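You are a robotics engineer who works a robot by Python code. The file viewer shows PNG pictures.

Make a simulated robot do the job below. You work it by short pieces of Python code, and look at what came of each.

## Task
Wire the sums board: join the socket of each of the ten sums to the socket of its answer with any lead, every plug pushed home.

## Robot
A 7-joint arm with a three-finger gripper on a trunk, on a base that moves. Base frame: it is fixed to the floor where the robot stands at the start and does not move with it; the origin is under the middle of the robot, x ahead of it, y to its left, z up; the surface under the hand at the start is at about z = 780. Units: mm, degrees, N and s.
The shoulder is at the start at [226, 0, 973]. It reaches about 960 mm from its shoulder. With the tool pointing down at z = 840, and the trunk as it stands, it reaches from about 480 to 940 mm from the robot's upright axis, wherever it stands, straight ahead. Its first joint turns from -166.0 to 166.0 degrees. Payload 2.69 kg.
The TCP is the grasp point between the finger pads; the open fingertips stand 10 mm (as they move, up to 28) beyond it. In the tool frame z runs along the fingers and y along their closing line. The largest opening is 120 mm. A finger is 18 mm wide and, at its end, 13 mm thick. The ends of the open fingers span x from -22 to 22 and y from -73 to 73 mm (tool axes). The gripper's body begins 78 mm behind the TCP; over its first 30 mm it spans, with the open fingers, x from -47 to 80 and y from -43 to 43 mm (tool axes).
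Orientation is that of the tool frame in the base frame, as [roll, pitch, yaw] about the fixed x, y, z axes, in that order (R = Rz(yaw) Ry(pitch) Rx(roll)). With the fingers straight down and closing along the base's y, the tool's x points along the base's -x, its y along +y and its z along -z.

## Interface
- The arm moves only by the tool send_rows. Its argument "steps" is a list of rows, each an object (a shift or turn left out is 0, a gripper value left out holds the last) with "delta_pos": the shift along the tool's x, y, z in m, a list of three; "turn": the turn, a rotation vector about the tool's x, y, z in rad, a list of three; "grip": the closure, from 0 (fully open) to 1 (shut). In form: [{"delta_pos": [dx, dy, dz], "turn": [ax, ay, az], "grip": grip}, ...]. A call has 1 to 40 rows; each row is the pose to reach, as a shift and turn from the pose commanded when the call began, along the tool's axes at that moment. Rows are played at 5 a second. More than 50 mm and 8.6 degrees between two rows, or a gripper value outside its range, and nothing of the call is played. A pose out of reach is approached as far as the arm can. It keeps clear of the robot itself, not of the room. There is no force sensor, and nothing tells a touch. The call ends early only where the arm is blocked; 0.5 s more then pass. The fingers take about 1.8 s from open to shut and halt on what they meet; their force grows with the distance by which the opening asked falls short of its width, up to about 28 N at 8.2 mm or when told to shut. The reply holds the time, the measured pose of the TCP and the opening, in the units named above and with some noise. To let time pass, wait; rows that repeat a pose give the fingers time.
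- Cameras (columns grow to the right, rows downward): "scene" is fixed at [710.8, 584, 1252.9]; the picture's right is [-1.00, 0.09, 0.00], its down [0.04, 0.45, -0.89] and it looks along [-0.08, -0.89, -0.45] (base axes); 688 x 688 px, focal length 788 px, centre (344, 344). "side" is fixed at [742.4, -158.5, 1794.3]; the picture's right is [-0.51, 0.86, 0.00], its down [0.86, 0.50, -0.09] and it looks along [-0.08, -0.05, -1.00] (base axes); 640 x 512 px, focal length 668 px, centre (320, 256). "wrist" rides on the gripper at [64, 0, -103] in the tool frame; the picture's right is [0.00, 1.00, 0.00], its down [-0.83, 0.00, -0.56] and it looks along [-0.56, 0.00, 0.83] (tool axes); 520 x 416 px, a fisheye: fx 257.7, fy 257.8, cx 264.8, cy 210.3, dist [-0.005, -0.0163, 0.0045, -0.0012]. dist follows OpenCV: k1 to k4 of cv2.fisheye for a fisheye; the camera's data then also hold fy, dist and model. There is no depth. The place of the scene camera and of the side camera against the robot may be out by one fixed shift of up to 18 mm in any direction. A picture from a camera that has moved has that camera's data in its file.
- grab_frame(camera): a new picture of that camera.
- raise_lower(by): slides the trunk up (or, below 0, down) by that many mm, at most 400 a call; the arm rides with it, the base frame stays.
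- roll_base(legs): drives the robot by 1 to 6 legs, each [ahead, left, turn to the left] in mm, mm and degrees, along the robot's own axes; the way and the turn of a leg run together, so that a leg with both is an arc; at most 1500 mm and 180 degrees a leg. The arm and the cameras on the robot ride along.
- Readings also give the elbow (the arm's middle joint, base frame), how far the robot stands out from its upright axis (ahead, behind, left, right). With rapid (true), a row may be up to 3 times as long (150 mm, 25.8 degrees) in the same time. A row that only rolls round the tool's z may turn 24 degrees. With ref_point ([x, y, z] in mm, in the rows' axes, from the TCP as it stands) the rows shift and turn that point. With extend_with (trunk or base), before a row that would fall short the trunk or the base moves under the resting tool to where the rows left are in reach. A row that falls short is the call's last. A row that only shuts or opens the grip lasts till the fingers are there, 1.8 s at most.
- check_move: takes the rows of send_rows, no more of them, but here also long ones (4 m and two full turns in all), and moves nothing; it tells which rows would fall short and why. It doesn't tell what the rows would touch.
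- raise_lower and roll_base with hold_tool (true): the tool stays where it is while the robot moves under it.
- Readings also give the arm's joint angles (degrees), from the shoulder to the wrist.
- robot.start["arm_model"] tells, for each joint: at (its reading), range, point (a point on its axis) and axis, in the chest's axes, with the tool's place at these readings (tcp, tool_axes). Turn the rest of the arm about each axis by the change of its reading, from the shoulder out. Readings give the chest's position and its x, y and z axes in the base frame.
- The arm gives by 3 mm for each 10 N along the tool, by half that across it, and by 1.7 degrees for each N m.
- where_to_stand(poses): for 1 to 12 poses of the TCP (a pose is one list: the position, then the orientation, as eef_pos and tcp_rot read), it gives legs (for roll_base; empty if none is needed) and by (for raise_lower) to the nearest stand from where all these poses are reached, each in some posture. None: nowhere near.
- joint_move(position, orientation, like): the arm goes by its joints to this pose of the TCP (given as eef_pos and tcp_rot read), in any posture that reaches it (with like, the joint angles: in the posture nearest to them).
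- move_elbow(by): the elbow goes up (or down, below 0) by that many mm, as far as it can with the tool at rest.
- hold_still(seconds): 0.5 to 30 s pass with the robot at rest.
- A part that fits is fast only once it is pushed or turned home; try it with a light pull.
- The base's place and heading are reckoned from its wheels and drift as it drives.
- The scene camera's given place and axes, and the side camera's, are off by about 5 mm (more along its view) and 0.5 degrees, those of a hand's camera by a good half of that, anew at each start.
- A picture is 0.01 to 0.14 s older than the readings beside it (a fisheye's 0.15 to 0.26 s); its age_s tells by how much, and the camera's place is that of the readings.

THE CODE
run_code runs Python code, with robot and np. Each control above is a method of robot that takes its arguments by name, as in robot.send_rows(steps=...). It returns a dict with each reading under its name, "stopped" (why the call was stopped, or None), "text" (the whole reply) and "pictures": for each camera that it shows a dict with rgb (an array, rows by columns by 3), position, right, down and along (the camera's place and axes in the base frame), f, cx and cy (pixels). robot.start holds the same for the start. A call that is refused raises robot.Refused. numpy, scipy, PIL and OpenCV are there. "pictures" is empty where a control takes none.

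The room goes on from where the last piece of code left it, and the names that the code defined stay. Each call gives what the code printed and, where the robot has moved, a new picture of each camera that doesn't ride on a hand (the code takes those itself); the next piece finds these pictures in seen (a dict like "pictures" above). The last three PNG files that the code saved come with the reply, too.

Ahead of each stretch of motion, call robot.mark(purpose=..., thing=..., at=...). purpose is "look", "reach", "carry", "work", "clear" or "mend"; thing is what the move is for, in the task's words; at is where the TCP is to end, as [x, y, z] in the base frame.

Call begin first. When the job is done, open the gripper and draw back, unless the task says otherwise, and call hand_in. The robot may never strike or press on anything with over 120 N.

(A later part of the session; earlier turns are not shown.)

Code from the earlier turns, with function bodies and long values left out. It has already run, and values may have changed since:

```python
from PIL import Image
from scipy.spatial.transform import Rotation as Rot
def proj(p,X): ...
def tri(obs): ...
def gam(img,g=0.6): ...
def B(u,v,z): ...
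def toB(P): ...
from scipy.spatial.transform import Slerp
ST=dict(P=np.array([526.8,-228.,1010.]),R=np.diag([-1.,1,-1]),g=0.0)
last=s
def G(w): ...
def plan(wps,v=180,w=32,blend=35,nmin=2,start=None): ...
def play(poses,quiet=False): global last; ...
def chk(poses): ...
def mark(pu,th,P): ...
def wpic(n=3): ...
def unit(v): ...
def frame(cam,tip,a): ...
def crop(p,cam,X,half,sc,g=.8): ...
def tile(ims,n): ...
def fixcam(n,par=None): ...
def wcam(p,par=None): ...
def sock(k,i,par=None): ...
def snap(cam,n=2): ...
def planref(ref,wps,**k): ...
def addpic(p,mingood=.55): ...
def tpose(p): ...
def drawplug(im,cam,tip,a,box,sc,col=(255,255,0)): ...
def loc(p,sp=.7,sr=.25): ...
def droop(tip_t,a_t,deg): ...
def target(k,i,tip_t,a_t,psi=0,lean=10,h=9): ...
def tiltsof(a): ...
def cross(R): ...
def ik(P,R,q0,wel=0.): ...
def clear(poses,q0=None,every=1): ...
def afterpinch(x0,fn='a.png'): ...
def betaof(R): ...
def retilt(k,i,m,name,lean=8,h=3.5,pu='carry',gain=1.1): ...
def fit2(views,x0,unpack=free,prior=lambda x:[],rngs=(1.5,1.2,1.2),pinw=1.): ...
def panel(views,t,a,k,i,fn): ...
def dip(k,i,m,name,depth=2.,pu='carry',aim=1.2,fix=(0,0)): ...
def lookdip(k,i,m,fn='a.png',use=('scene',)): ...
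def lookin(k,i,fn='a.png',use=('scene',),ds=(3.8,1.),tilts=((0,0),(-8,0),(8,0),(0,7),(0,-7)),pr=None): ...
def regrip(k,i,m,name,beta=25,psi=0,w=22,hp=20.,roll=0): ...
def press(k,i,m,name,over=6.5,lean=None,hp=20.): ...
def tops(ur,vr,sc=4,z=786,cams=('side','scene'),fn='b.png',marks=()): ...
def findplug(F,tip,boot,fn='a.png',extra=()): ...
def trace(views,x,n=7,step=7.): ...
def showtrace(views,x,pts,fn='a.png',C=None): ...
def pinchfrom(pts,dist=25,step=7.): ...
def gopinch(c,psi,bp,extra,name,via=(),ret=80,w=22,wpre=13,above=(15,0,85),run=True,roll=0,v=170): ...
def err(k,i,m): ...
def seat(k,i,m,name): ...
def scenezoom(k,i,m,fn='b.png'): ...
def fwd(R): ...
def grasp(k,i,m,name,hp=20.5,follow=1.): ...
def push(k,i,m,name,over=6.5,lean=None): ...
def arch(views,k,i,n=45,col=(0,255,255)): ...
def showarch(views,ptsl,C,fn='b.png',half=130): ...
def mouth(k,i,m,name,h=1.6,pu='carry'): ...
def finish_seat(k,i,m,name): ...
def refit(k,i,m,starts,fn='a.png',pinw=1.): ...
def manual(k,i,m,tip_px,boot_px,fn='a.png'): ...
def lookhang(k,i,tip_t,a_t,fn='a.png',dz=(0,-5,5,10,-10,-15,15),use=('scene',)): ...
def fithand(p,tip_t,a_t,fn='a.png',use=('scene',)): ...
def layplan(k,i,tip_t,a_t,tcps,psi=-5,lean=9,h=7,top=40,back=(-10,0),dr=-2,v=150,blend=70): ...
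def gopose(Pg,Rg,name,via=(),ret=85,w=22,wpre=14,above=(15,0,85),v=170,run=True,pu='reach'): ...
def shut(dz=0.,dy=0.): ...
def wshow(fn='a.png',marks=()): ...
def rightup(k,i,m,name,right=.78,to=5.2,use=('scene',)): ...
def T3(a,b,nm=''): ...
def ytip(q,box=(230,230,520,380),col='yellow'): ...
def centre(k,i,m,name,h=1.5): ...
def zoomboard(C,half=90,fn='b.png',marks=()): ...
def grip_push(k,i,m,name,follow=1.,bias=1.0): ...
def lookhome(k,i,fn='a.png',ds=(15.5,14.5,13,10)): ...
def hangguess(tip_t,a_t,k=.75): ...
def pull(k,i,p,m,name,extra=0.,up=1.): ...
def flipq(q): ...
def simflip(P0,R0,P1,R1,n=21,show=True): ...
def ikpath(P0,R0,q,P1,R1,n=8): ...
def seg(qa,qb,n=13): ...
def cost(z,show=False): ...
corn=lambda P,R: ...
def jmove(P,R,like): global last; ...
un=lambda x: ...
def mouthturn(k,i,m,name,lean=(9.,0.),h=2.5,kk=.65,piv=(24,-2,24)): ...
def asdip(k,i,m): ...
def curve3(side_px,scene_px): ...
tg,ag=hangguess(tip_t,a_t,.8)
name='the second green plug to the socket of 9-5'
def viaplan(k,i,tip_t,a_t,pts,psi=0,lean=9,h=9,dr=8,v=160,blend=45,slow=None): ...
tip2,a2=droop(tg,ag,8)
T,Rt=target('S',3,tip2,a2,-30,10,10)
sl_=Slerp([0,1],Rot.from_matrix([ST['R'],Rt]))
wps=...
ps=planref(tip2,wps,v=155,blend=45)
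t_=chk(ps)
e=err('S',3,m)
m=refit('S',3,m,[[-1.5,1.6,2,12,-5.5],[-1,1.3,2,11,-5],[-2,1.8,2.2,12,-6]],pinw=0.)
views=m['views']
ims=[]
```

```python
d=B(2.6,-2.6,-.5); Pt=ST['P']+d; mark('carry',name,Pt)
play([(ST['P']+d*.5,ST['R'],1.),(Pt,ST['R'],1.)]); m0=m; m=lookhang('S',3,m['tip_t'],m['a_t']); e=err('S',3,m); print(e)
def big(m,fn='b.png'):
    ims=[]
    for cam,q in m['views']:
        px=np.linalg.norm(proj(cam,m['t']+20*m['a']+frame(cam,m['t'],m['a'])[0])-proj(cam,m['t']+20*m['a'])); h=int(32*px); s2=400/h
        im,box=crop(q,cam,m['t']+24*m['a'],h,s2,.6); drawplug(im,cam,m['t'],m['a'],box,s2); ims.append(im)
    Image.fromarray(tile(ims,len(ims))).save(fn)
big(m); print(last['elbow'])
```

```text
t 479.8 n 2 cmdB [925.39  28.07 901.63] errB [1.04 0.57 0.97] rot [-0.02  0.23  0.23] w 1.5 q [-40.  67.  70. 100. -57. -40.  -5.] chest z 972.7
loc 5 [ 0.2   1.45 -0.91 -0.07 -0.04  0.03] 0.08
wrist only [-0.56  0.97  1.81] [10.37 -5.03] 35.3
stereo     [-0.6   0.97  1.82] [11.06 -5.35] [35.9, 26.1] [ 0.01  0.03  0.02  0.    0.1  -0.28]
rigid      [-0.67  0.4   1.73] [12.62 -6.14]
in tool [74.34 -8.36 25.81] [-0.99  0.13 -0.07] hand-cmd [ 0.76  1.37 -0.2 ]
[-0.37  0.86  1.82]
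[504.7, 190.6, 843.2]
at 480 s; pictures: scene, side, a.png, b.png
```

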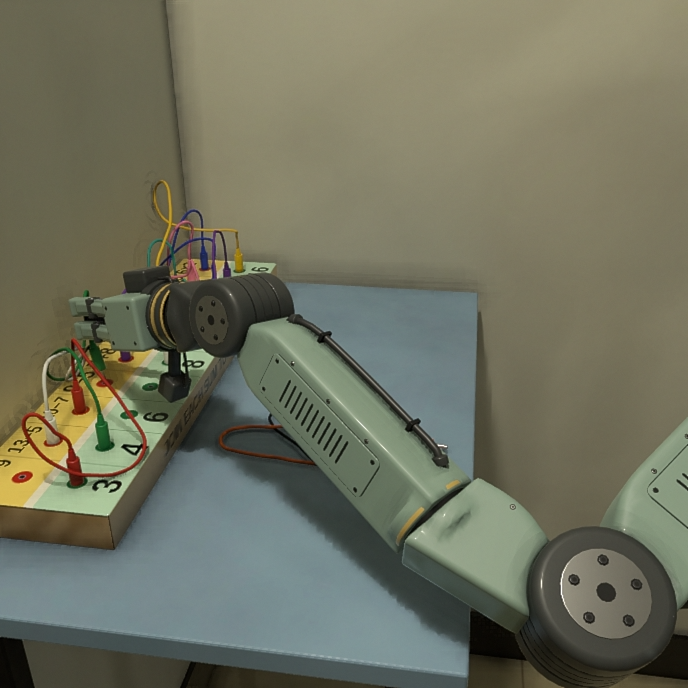

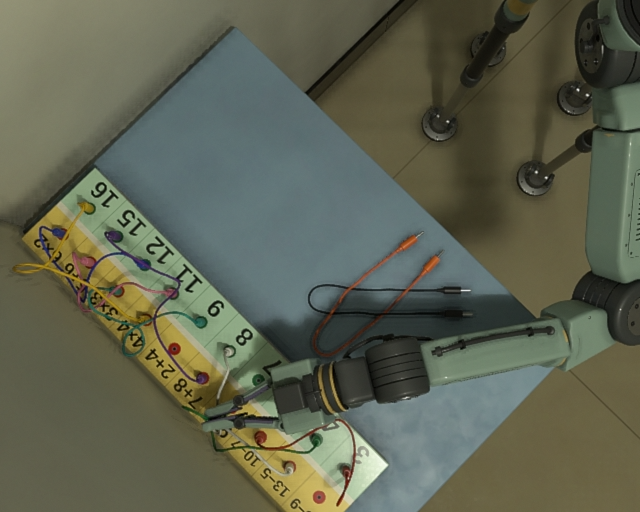

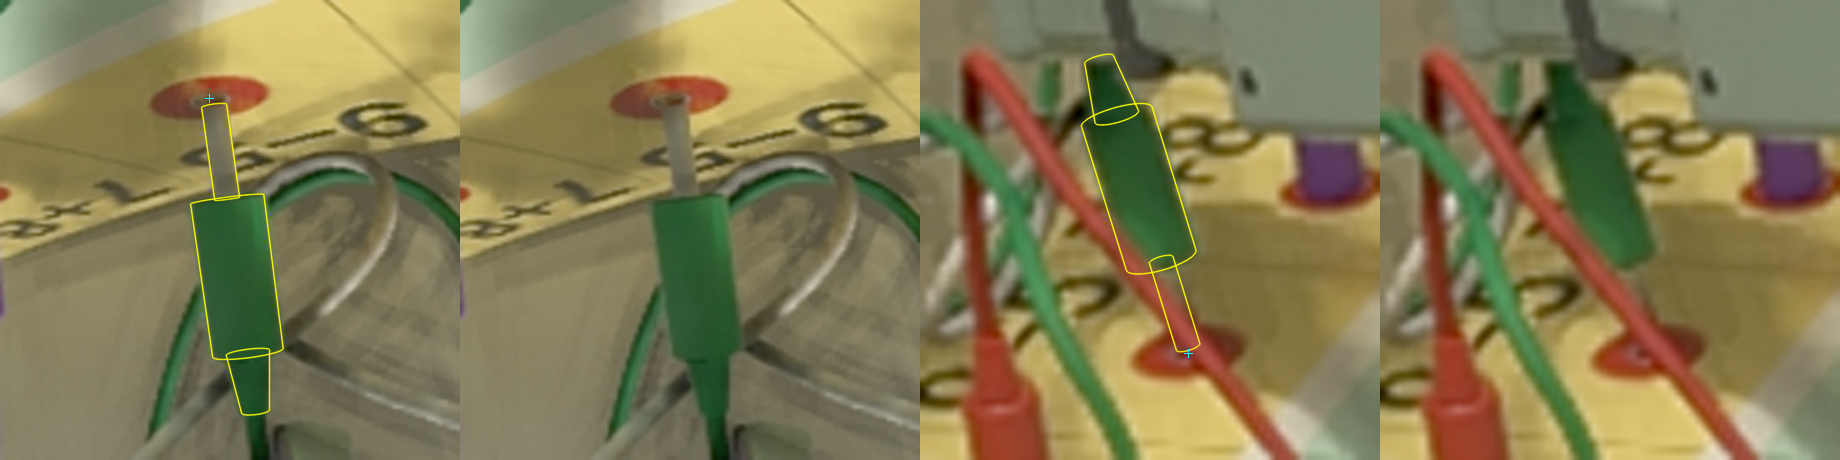

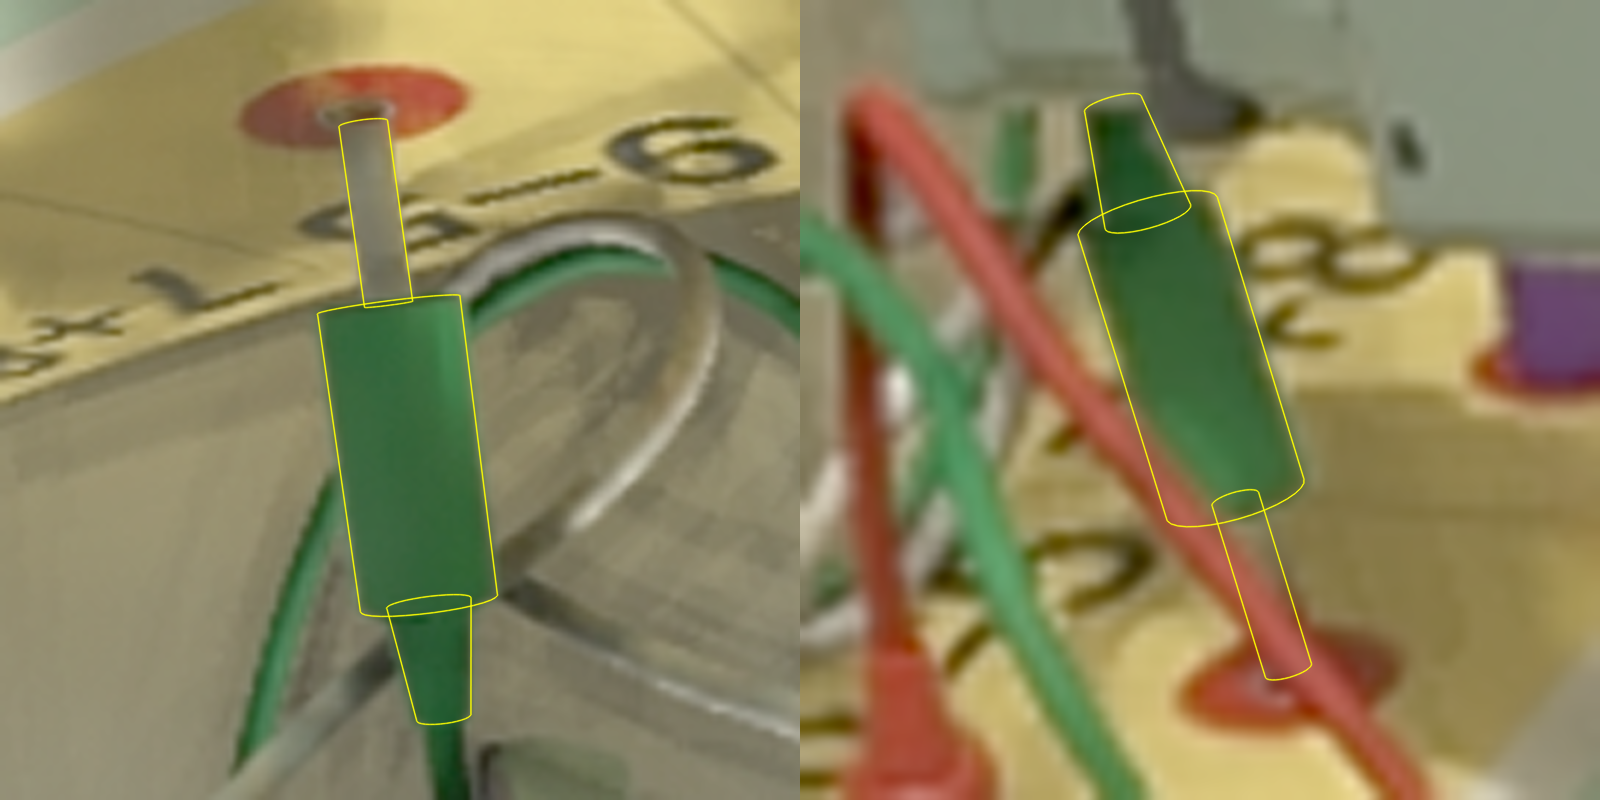

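```python
m=dip('S',3,m,name,depth=2.4,fix=(0,-.1)); big(m)
```

```text
t 481.3 n 4 cmdB [925.22  27.37 897.41] errB [0.73 0.32 0.59] rot [-0.1   0.16  0.23] w 1.5 q [-41.  66.  70. 100. -56. -40.  -5.] chest z 972.7
loc 7 [-0.01  1.4  -0.3  -0.03 -0.02  0.08] 0.06
tip [ 0.54  0.02 -2.6 ] lean [ 8.77 -6.35] at the surface [ 0.94 -0.27] [25.1, 24.6]
at 481 s; pictures: scene, side, a.png, b.png
```

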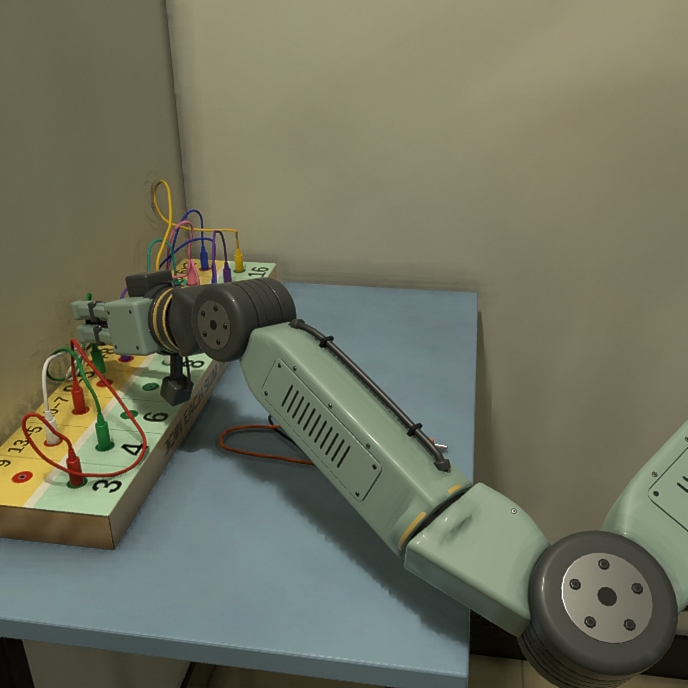

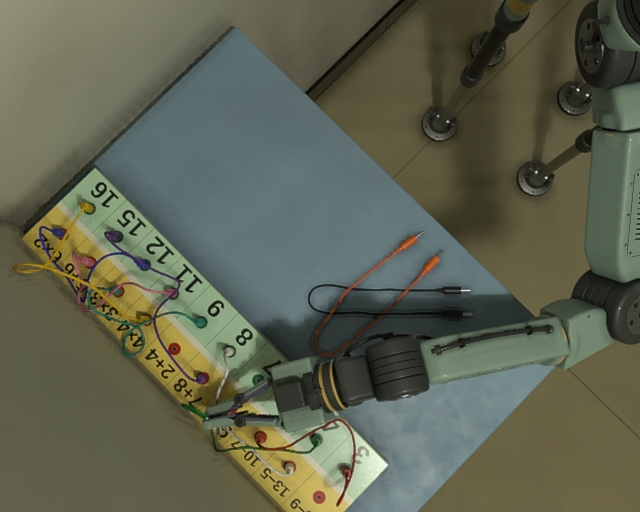

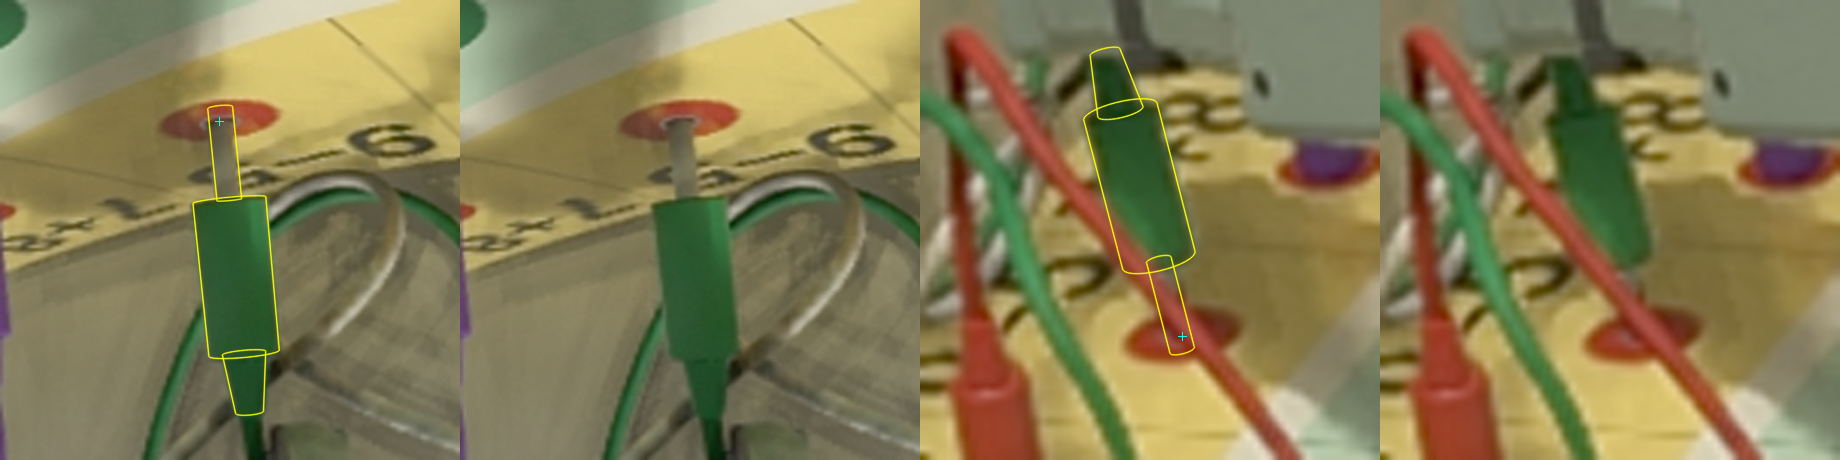

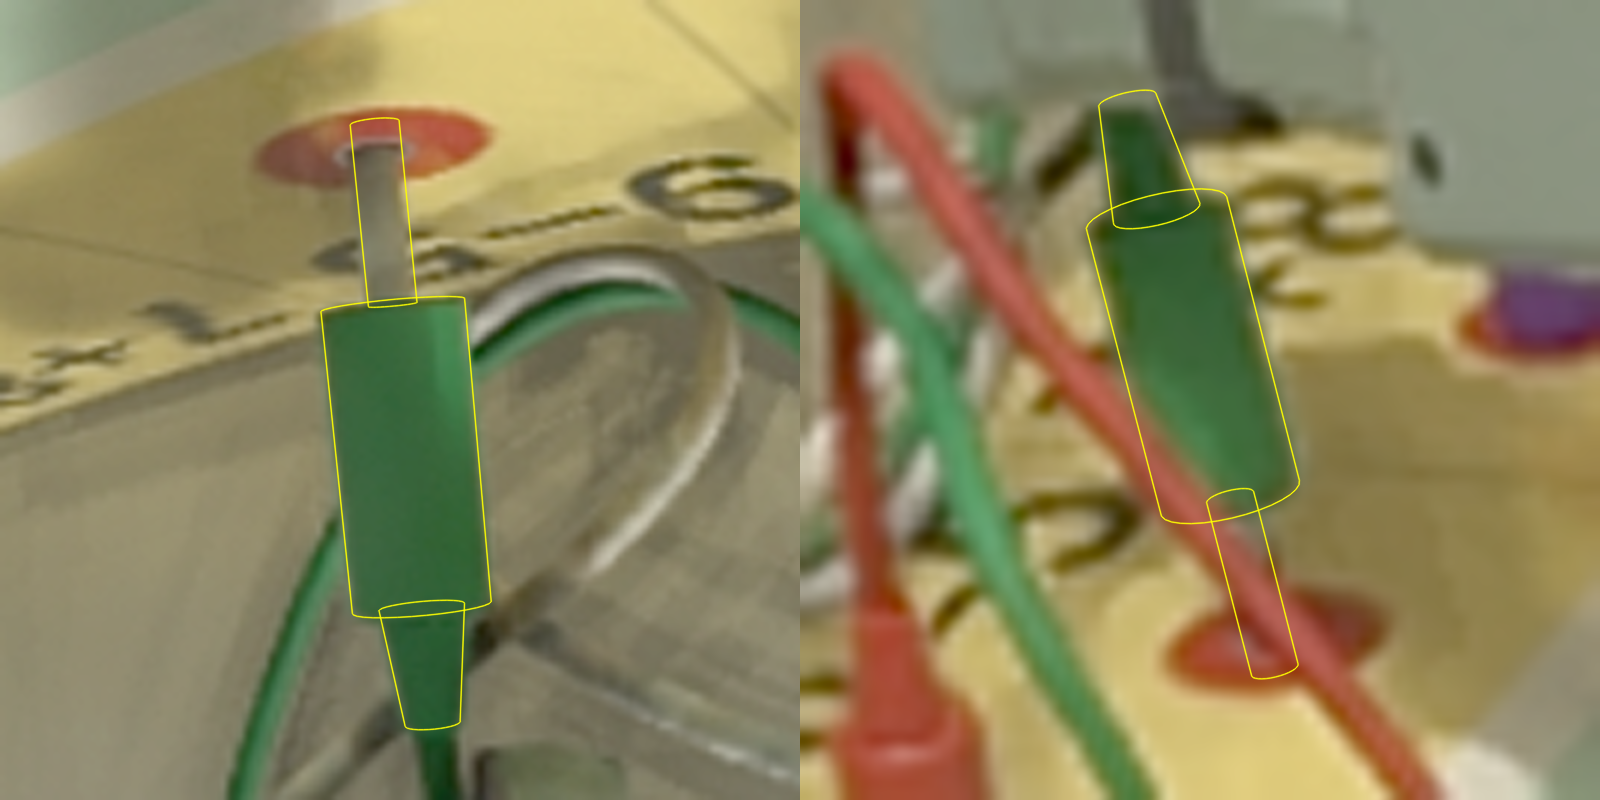

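```python
m=rightup('S',3,m,name); p=wshow('b.png')
```

```text
t 482.5 n 4 cmdB [919.66  31.38 895.44] errB [0.89 1.21 0.66] rot [-0.14  0.05  0.42] w 1.5 q [-42.  65.  70. 102. -57. -40.  -4.] chest z 972.7
loc 6 [ 0.9   0.95 -1.1  -0.1  -0.05  0.05] 0.04
in hole: depth,tilts,offset [ 4.48  1.89  0.37  0.6  -0.  ] [24.0, 23.4]
hole in tool [67.81 -8.51 32.06] hand-cmd [ 0.55  1.75 -0.33]
at 483 s; pictures: scene, side, a.png, b.png
```

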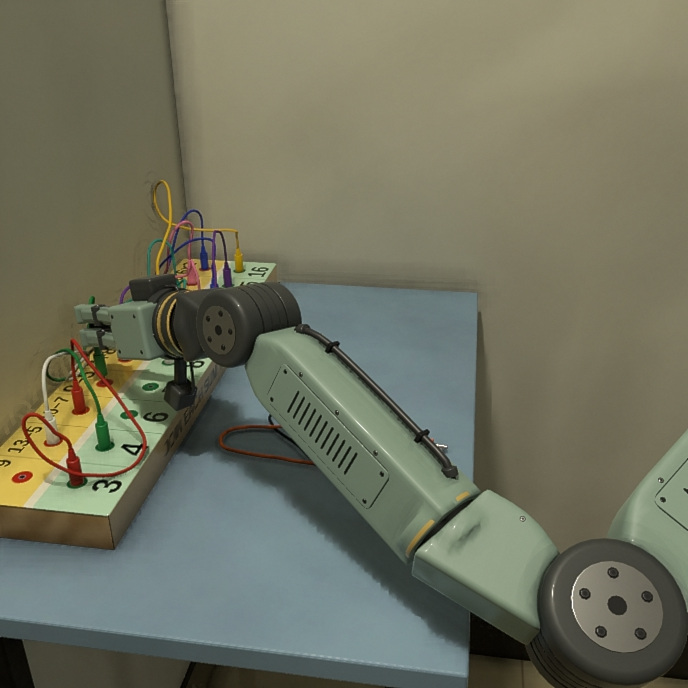

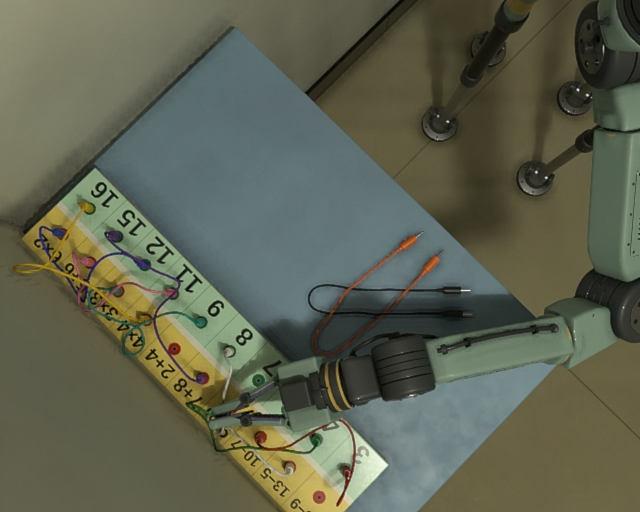

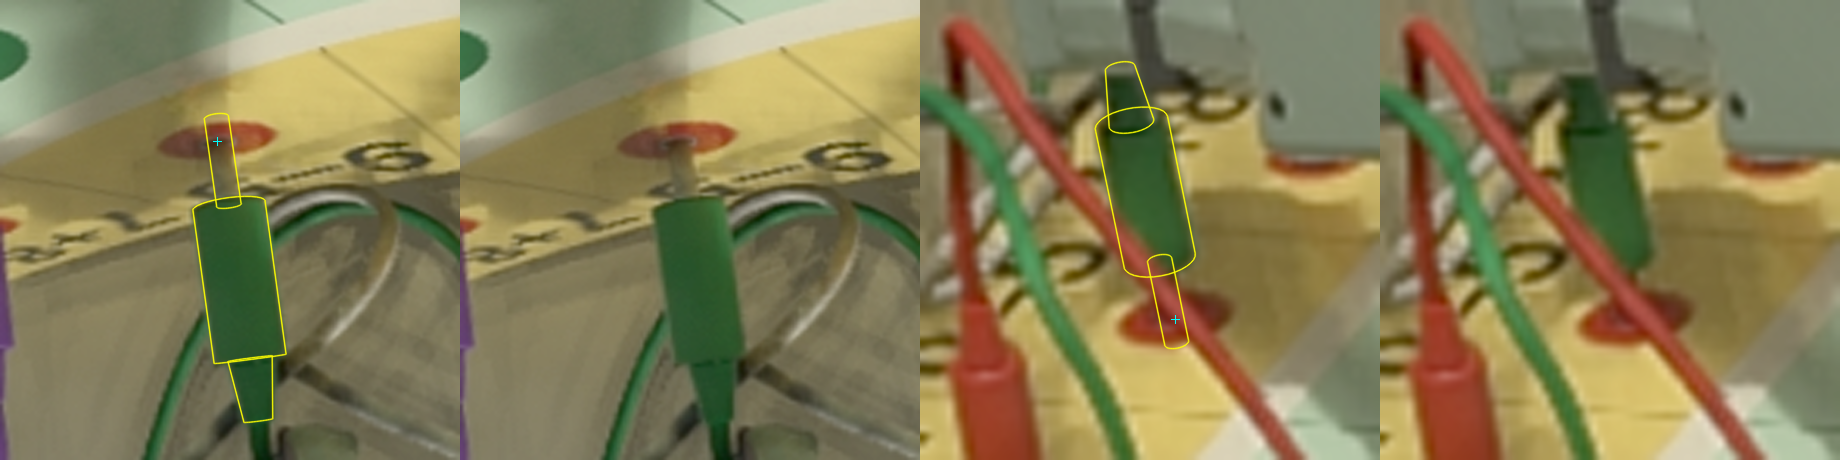

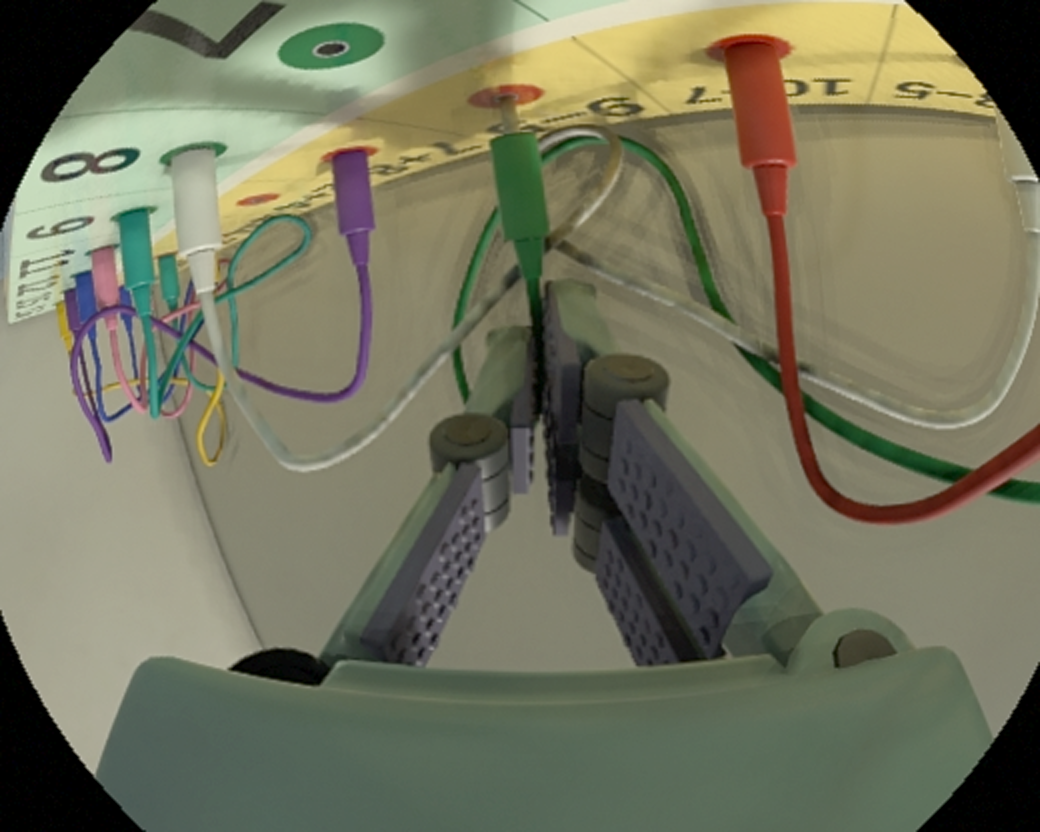

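```python
name='the green plug in the socket of 9-5'; m['x'][0]=4.0
m=regrip('S',3,m,name,beta=34,psi=-34,w=21); scenezoom('S',3,m); p=wshow('c.png')
```

```text
every row is in reach
t 485.7 n 12 cmdB [925.61  28.64 871.58] errB [1.18 0.6  0.92] rot [-0.11 -0.17 -0.2 ] w 17.1 q [-26.  86.  70.  77. -81. -74.   0.] chest z 974.2
loc 6 [ 0.06  1.8  -0.16 -0.1  -0.14 -0.01] 0.1
in hole: depth,tilts,offset [  3.84 -16.41   6.56  -0.1   -0.05] [23.4]
hole in tool [23.94 -0.78 45.57] hand-cmd [0.23 2.03 0.14]
at 486 s; pictures: scene, side, a.png, b.png, c.png
```

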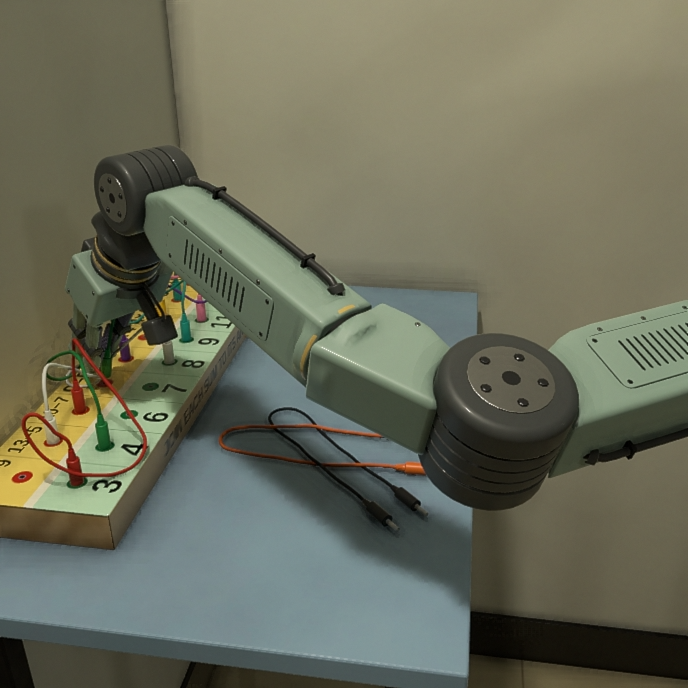

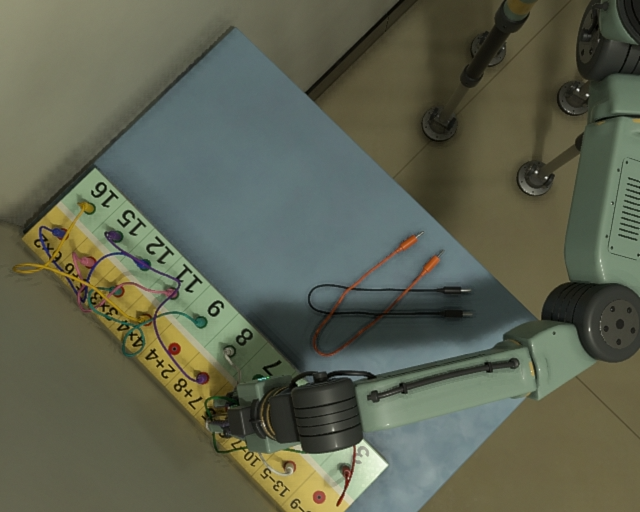

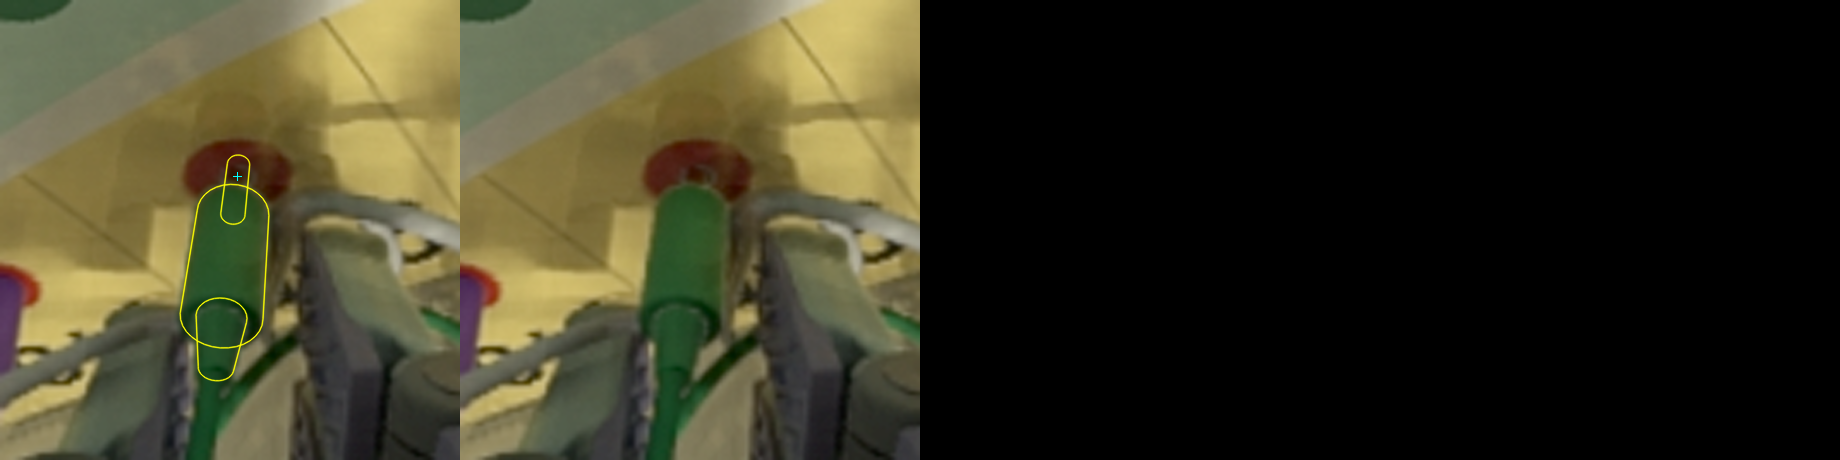

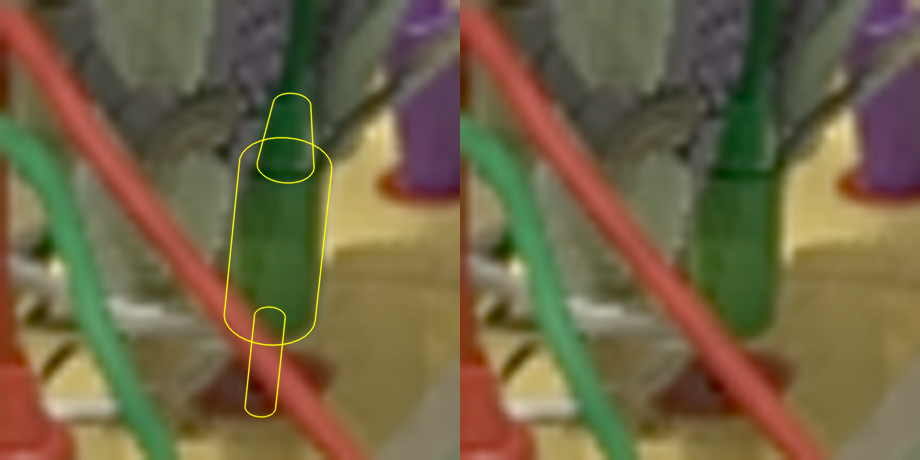

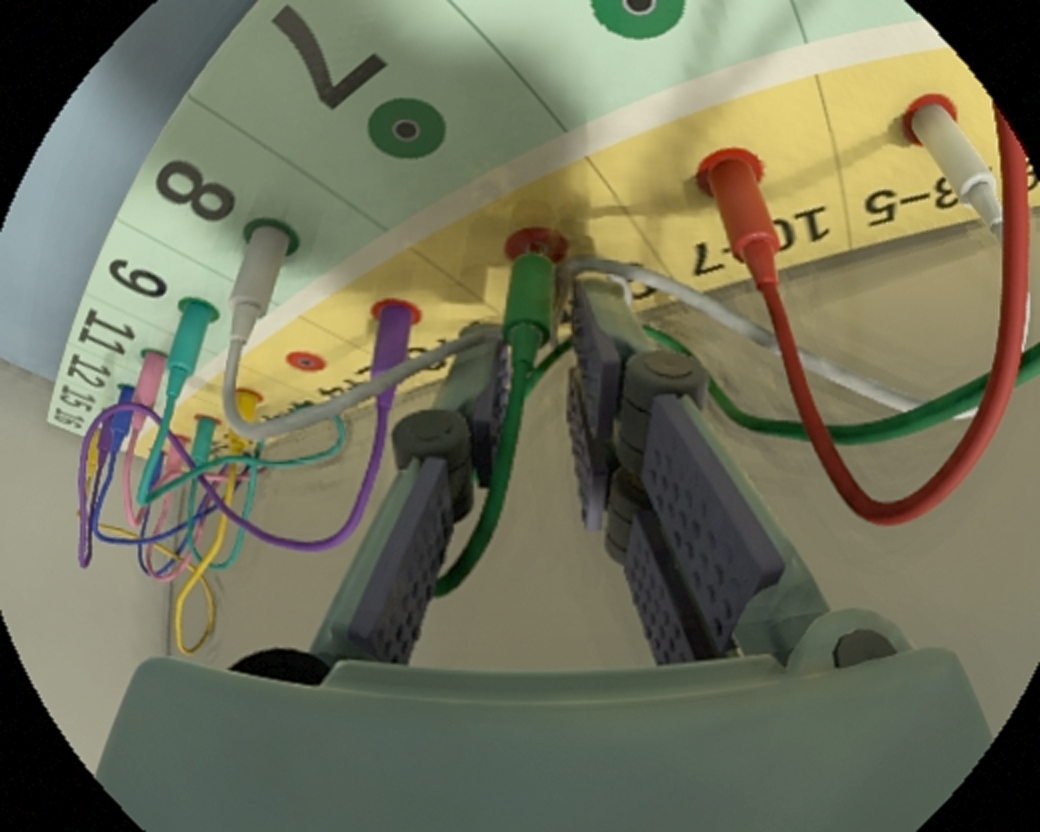

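```python
P=ST['P'].copy(); R=ST['R']; fw=fwd(R); Pgrip=P.copy(); Rgrip=R.copy()
ps=plan([(P+fw*4+[0,0,12],R,G(22)),(P+fw*1+[0,0,46],R,G(24))],v=55,blend=10)
mark('mend','free the white strand from beside the green plug',ps[-1][0]); play(ps)
m=lookin('S',3,use=('scene',),ds=(3.6,),tilts=((0,0),(-8,0),(8,0),(0,7),(0,-7),(-14,6)),pr=3.8); p=wshow('c.png'); zoomboard(sock('S',3)+B(0,0,40),60,fn='b.png')
```

```text
t 488.3 n 9 cmdB [926.44  28.08 917.58] errB [ 1.43 -0.63 -0.98] rot [-0.11 -0.17 -0.2 ] w 23.4 q [-25.  90.  68.  74. -84. -77.   0.] chest z 973.3
loc 7 [-0.49  1.97 -0.17 -0.09 -0.14  0.04] 0.09
in hole: depth,tilts,offset [-22.56 -20.88  18.48   0.04   0.14] [13.4, 14.8]
hole in tool [50.36 -0.42 82.06] hand-cmd [ 0.26  1.63 -0.83]
at 488 s; pictures: scene, side, a.png, c.png, b.png
```

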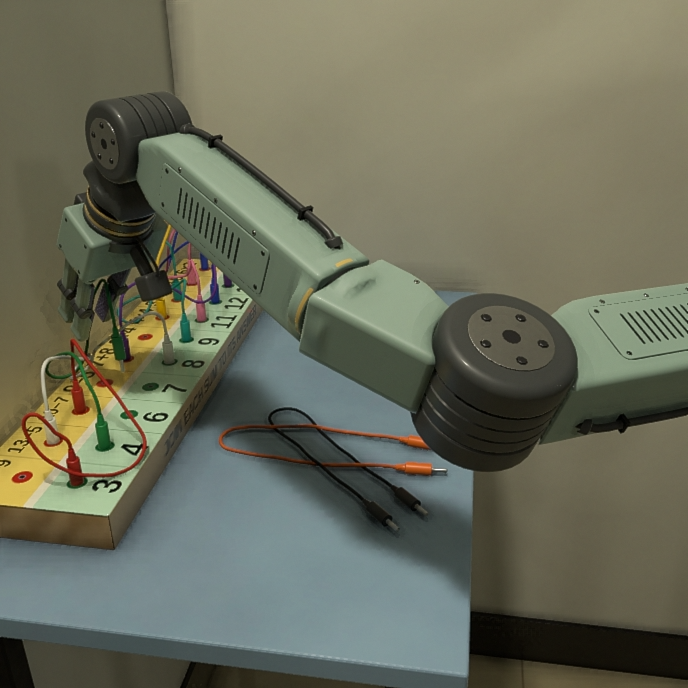

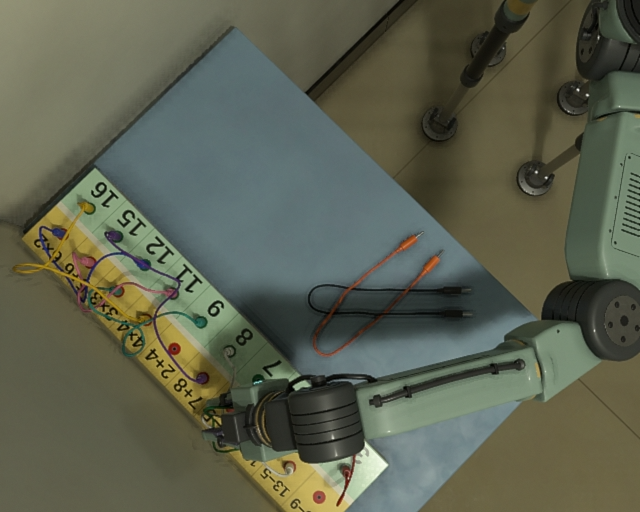

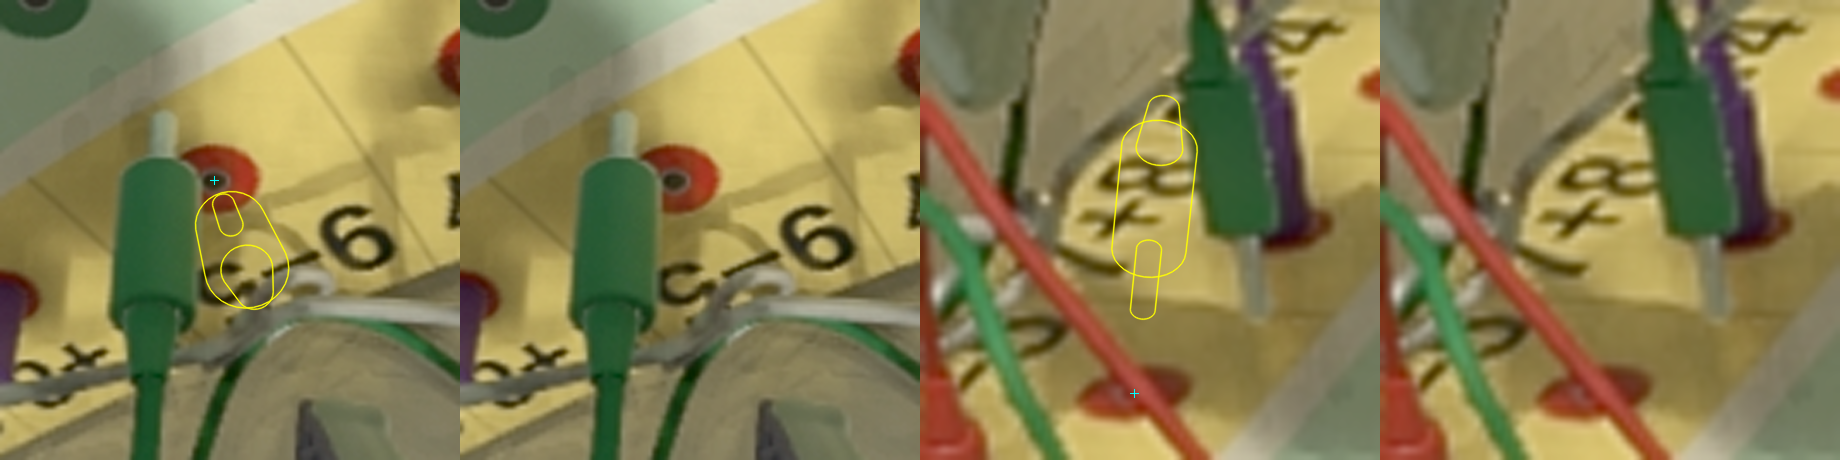

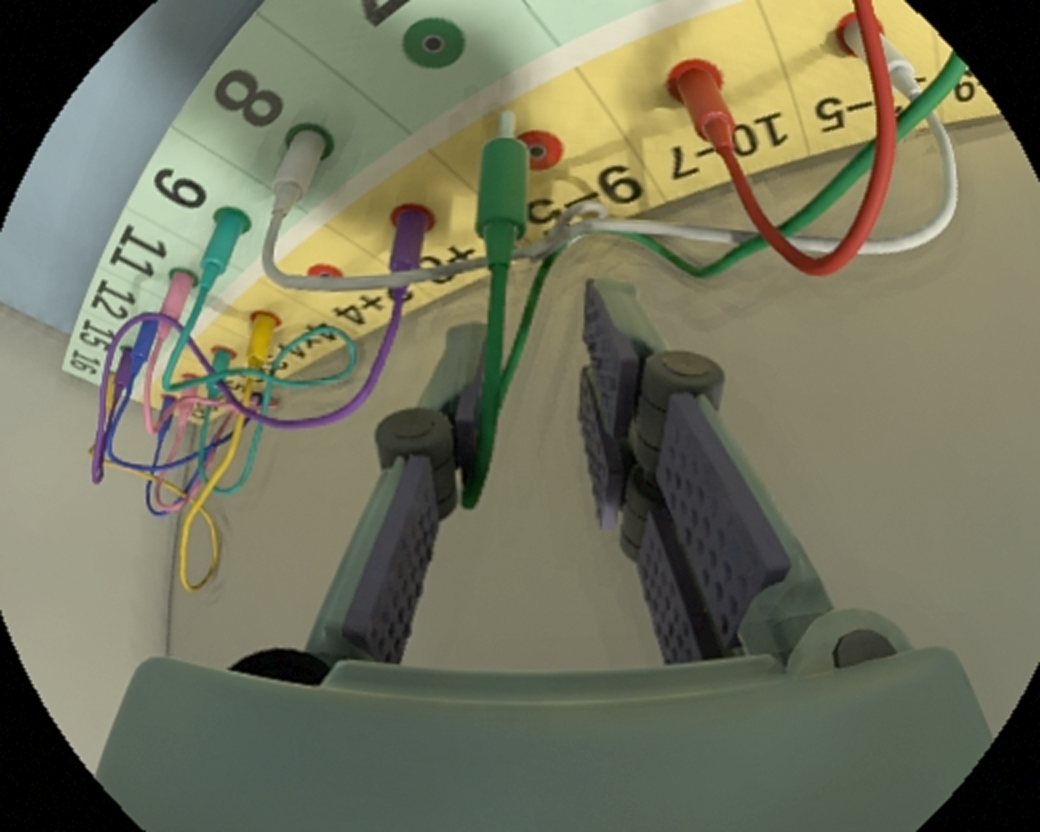

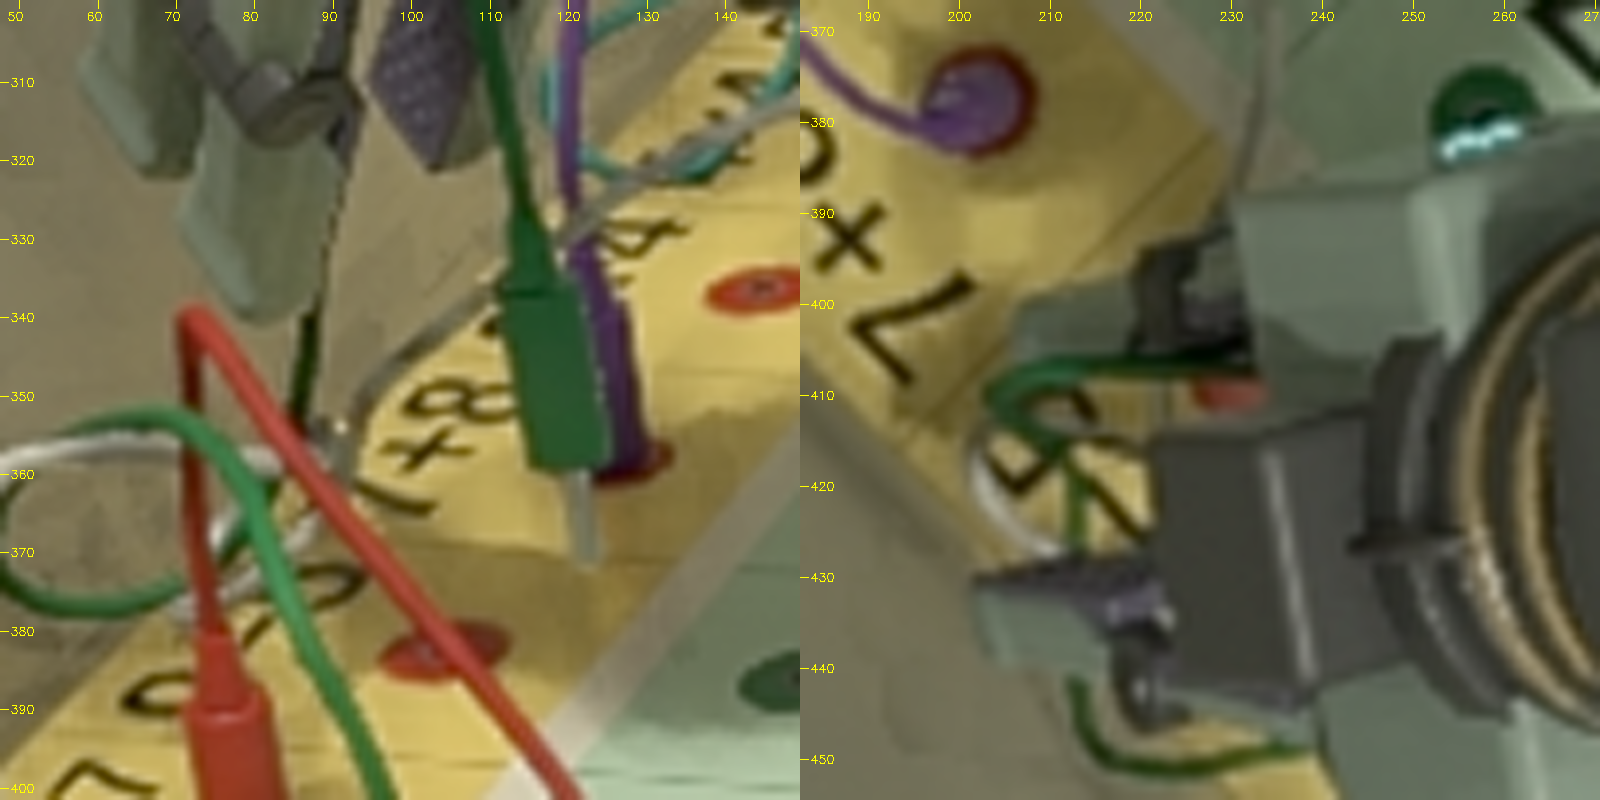

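```python
p=wpic(4); addpic(p); loc(p,1.2,.25); cw=wcam(p); Pm,Rm=tpose(p); sc=snap('scene',8); sd=snap('side',6); cs=fixcam('scene'); cd=fixcam('side')
def TW(wpx2,spx,nm=''):
    X,e=tri([(cw,(np.array(wpx2,float)+.5)/2-.5),(cs,np.array(spx,float))]); print(nm,'board',toB(X-sock('S',3)).round(1),'tool',((X-Pm)@Rm).round(1),round(float(np.abs(e).max()),1)); return X
t=TW((507,116),(122.5,371),'tip'); b=TW((498,262),(114,326),'boot')
m=dict(p=p,views=[(cw,p),(cs,sc)]); H=toB(sock('S',3))
m=refit('S',3,m,[[*(toB(t)-H),*tiltsof(unit(b-t))]])
im,box=crop(sc,cs,sock('S',3)+[0,0,85],70,7,.55); Image.fromarray(im).save('b.png'); print(box)
Image.fromarray(gam(p['rgb'][100:330,170:400],.55)).resize((1150,1150),Image.BICUBIC).save('c.png')
```

```text
loc 7 [-0.49  1.94 -0.19 -0.08 -0.14  0.04] 0.09
tip board [-29.5  10.1  22.7] tool [62.5 -8.6 46.3] 0.4
boot board [-27.2   8.3  75.1] tool [30.5 -8.8  4.7] 2.2
[np.float64(-29.543905547464192), np.float64(10.130674788584756), np.float64(22.69537806744711), np.float64(2.5274209078862984), np.float64(-2.021166638598137)] -> [-30.59  11.04  22.69] [ 6.29 -6.  ] [29.8, 37.3]
best [-30.59  11.04  22.69] [ 6.29 -6.  ] [29.8, 37.3] [ 0.16 -0.36  0.11  0.16  0.59  0.07] in tool [63.62 -8.42 45.53] [-0.68 -0.03 -0.73]
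[ 23 243 163 383]
at 488 s; pictures: a.png, b.png, c.png
```

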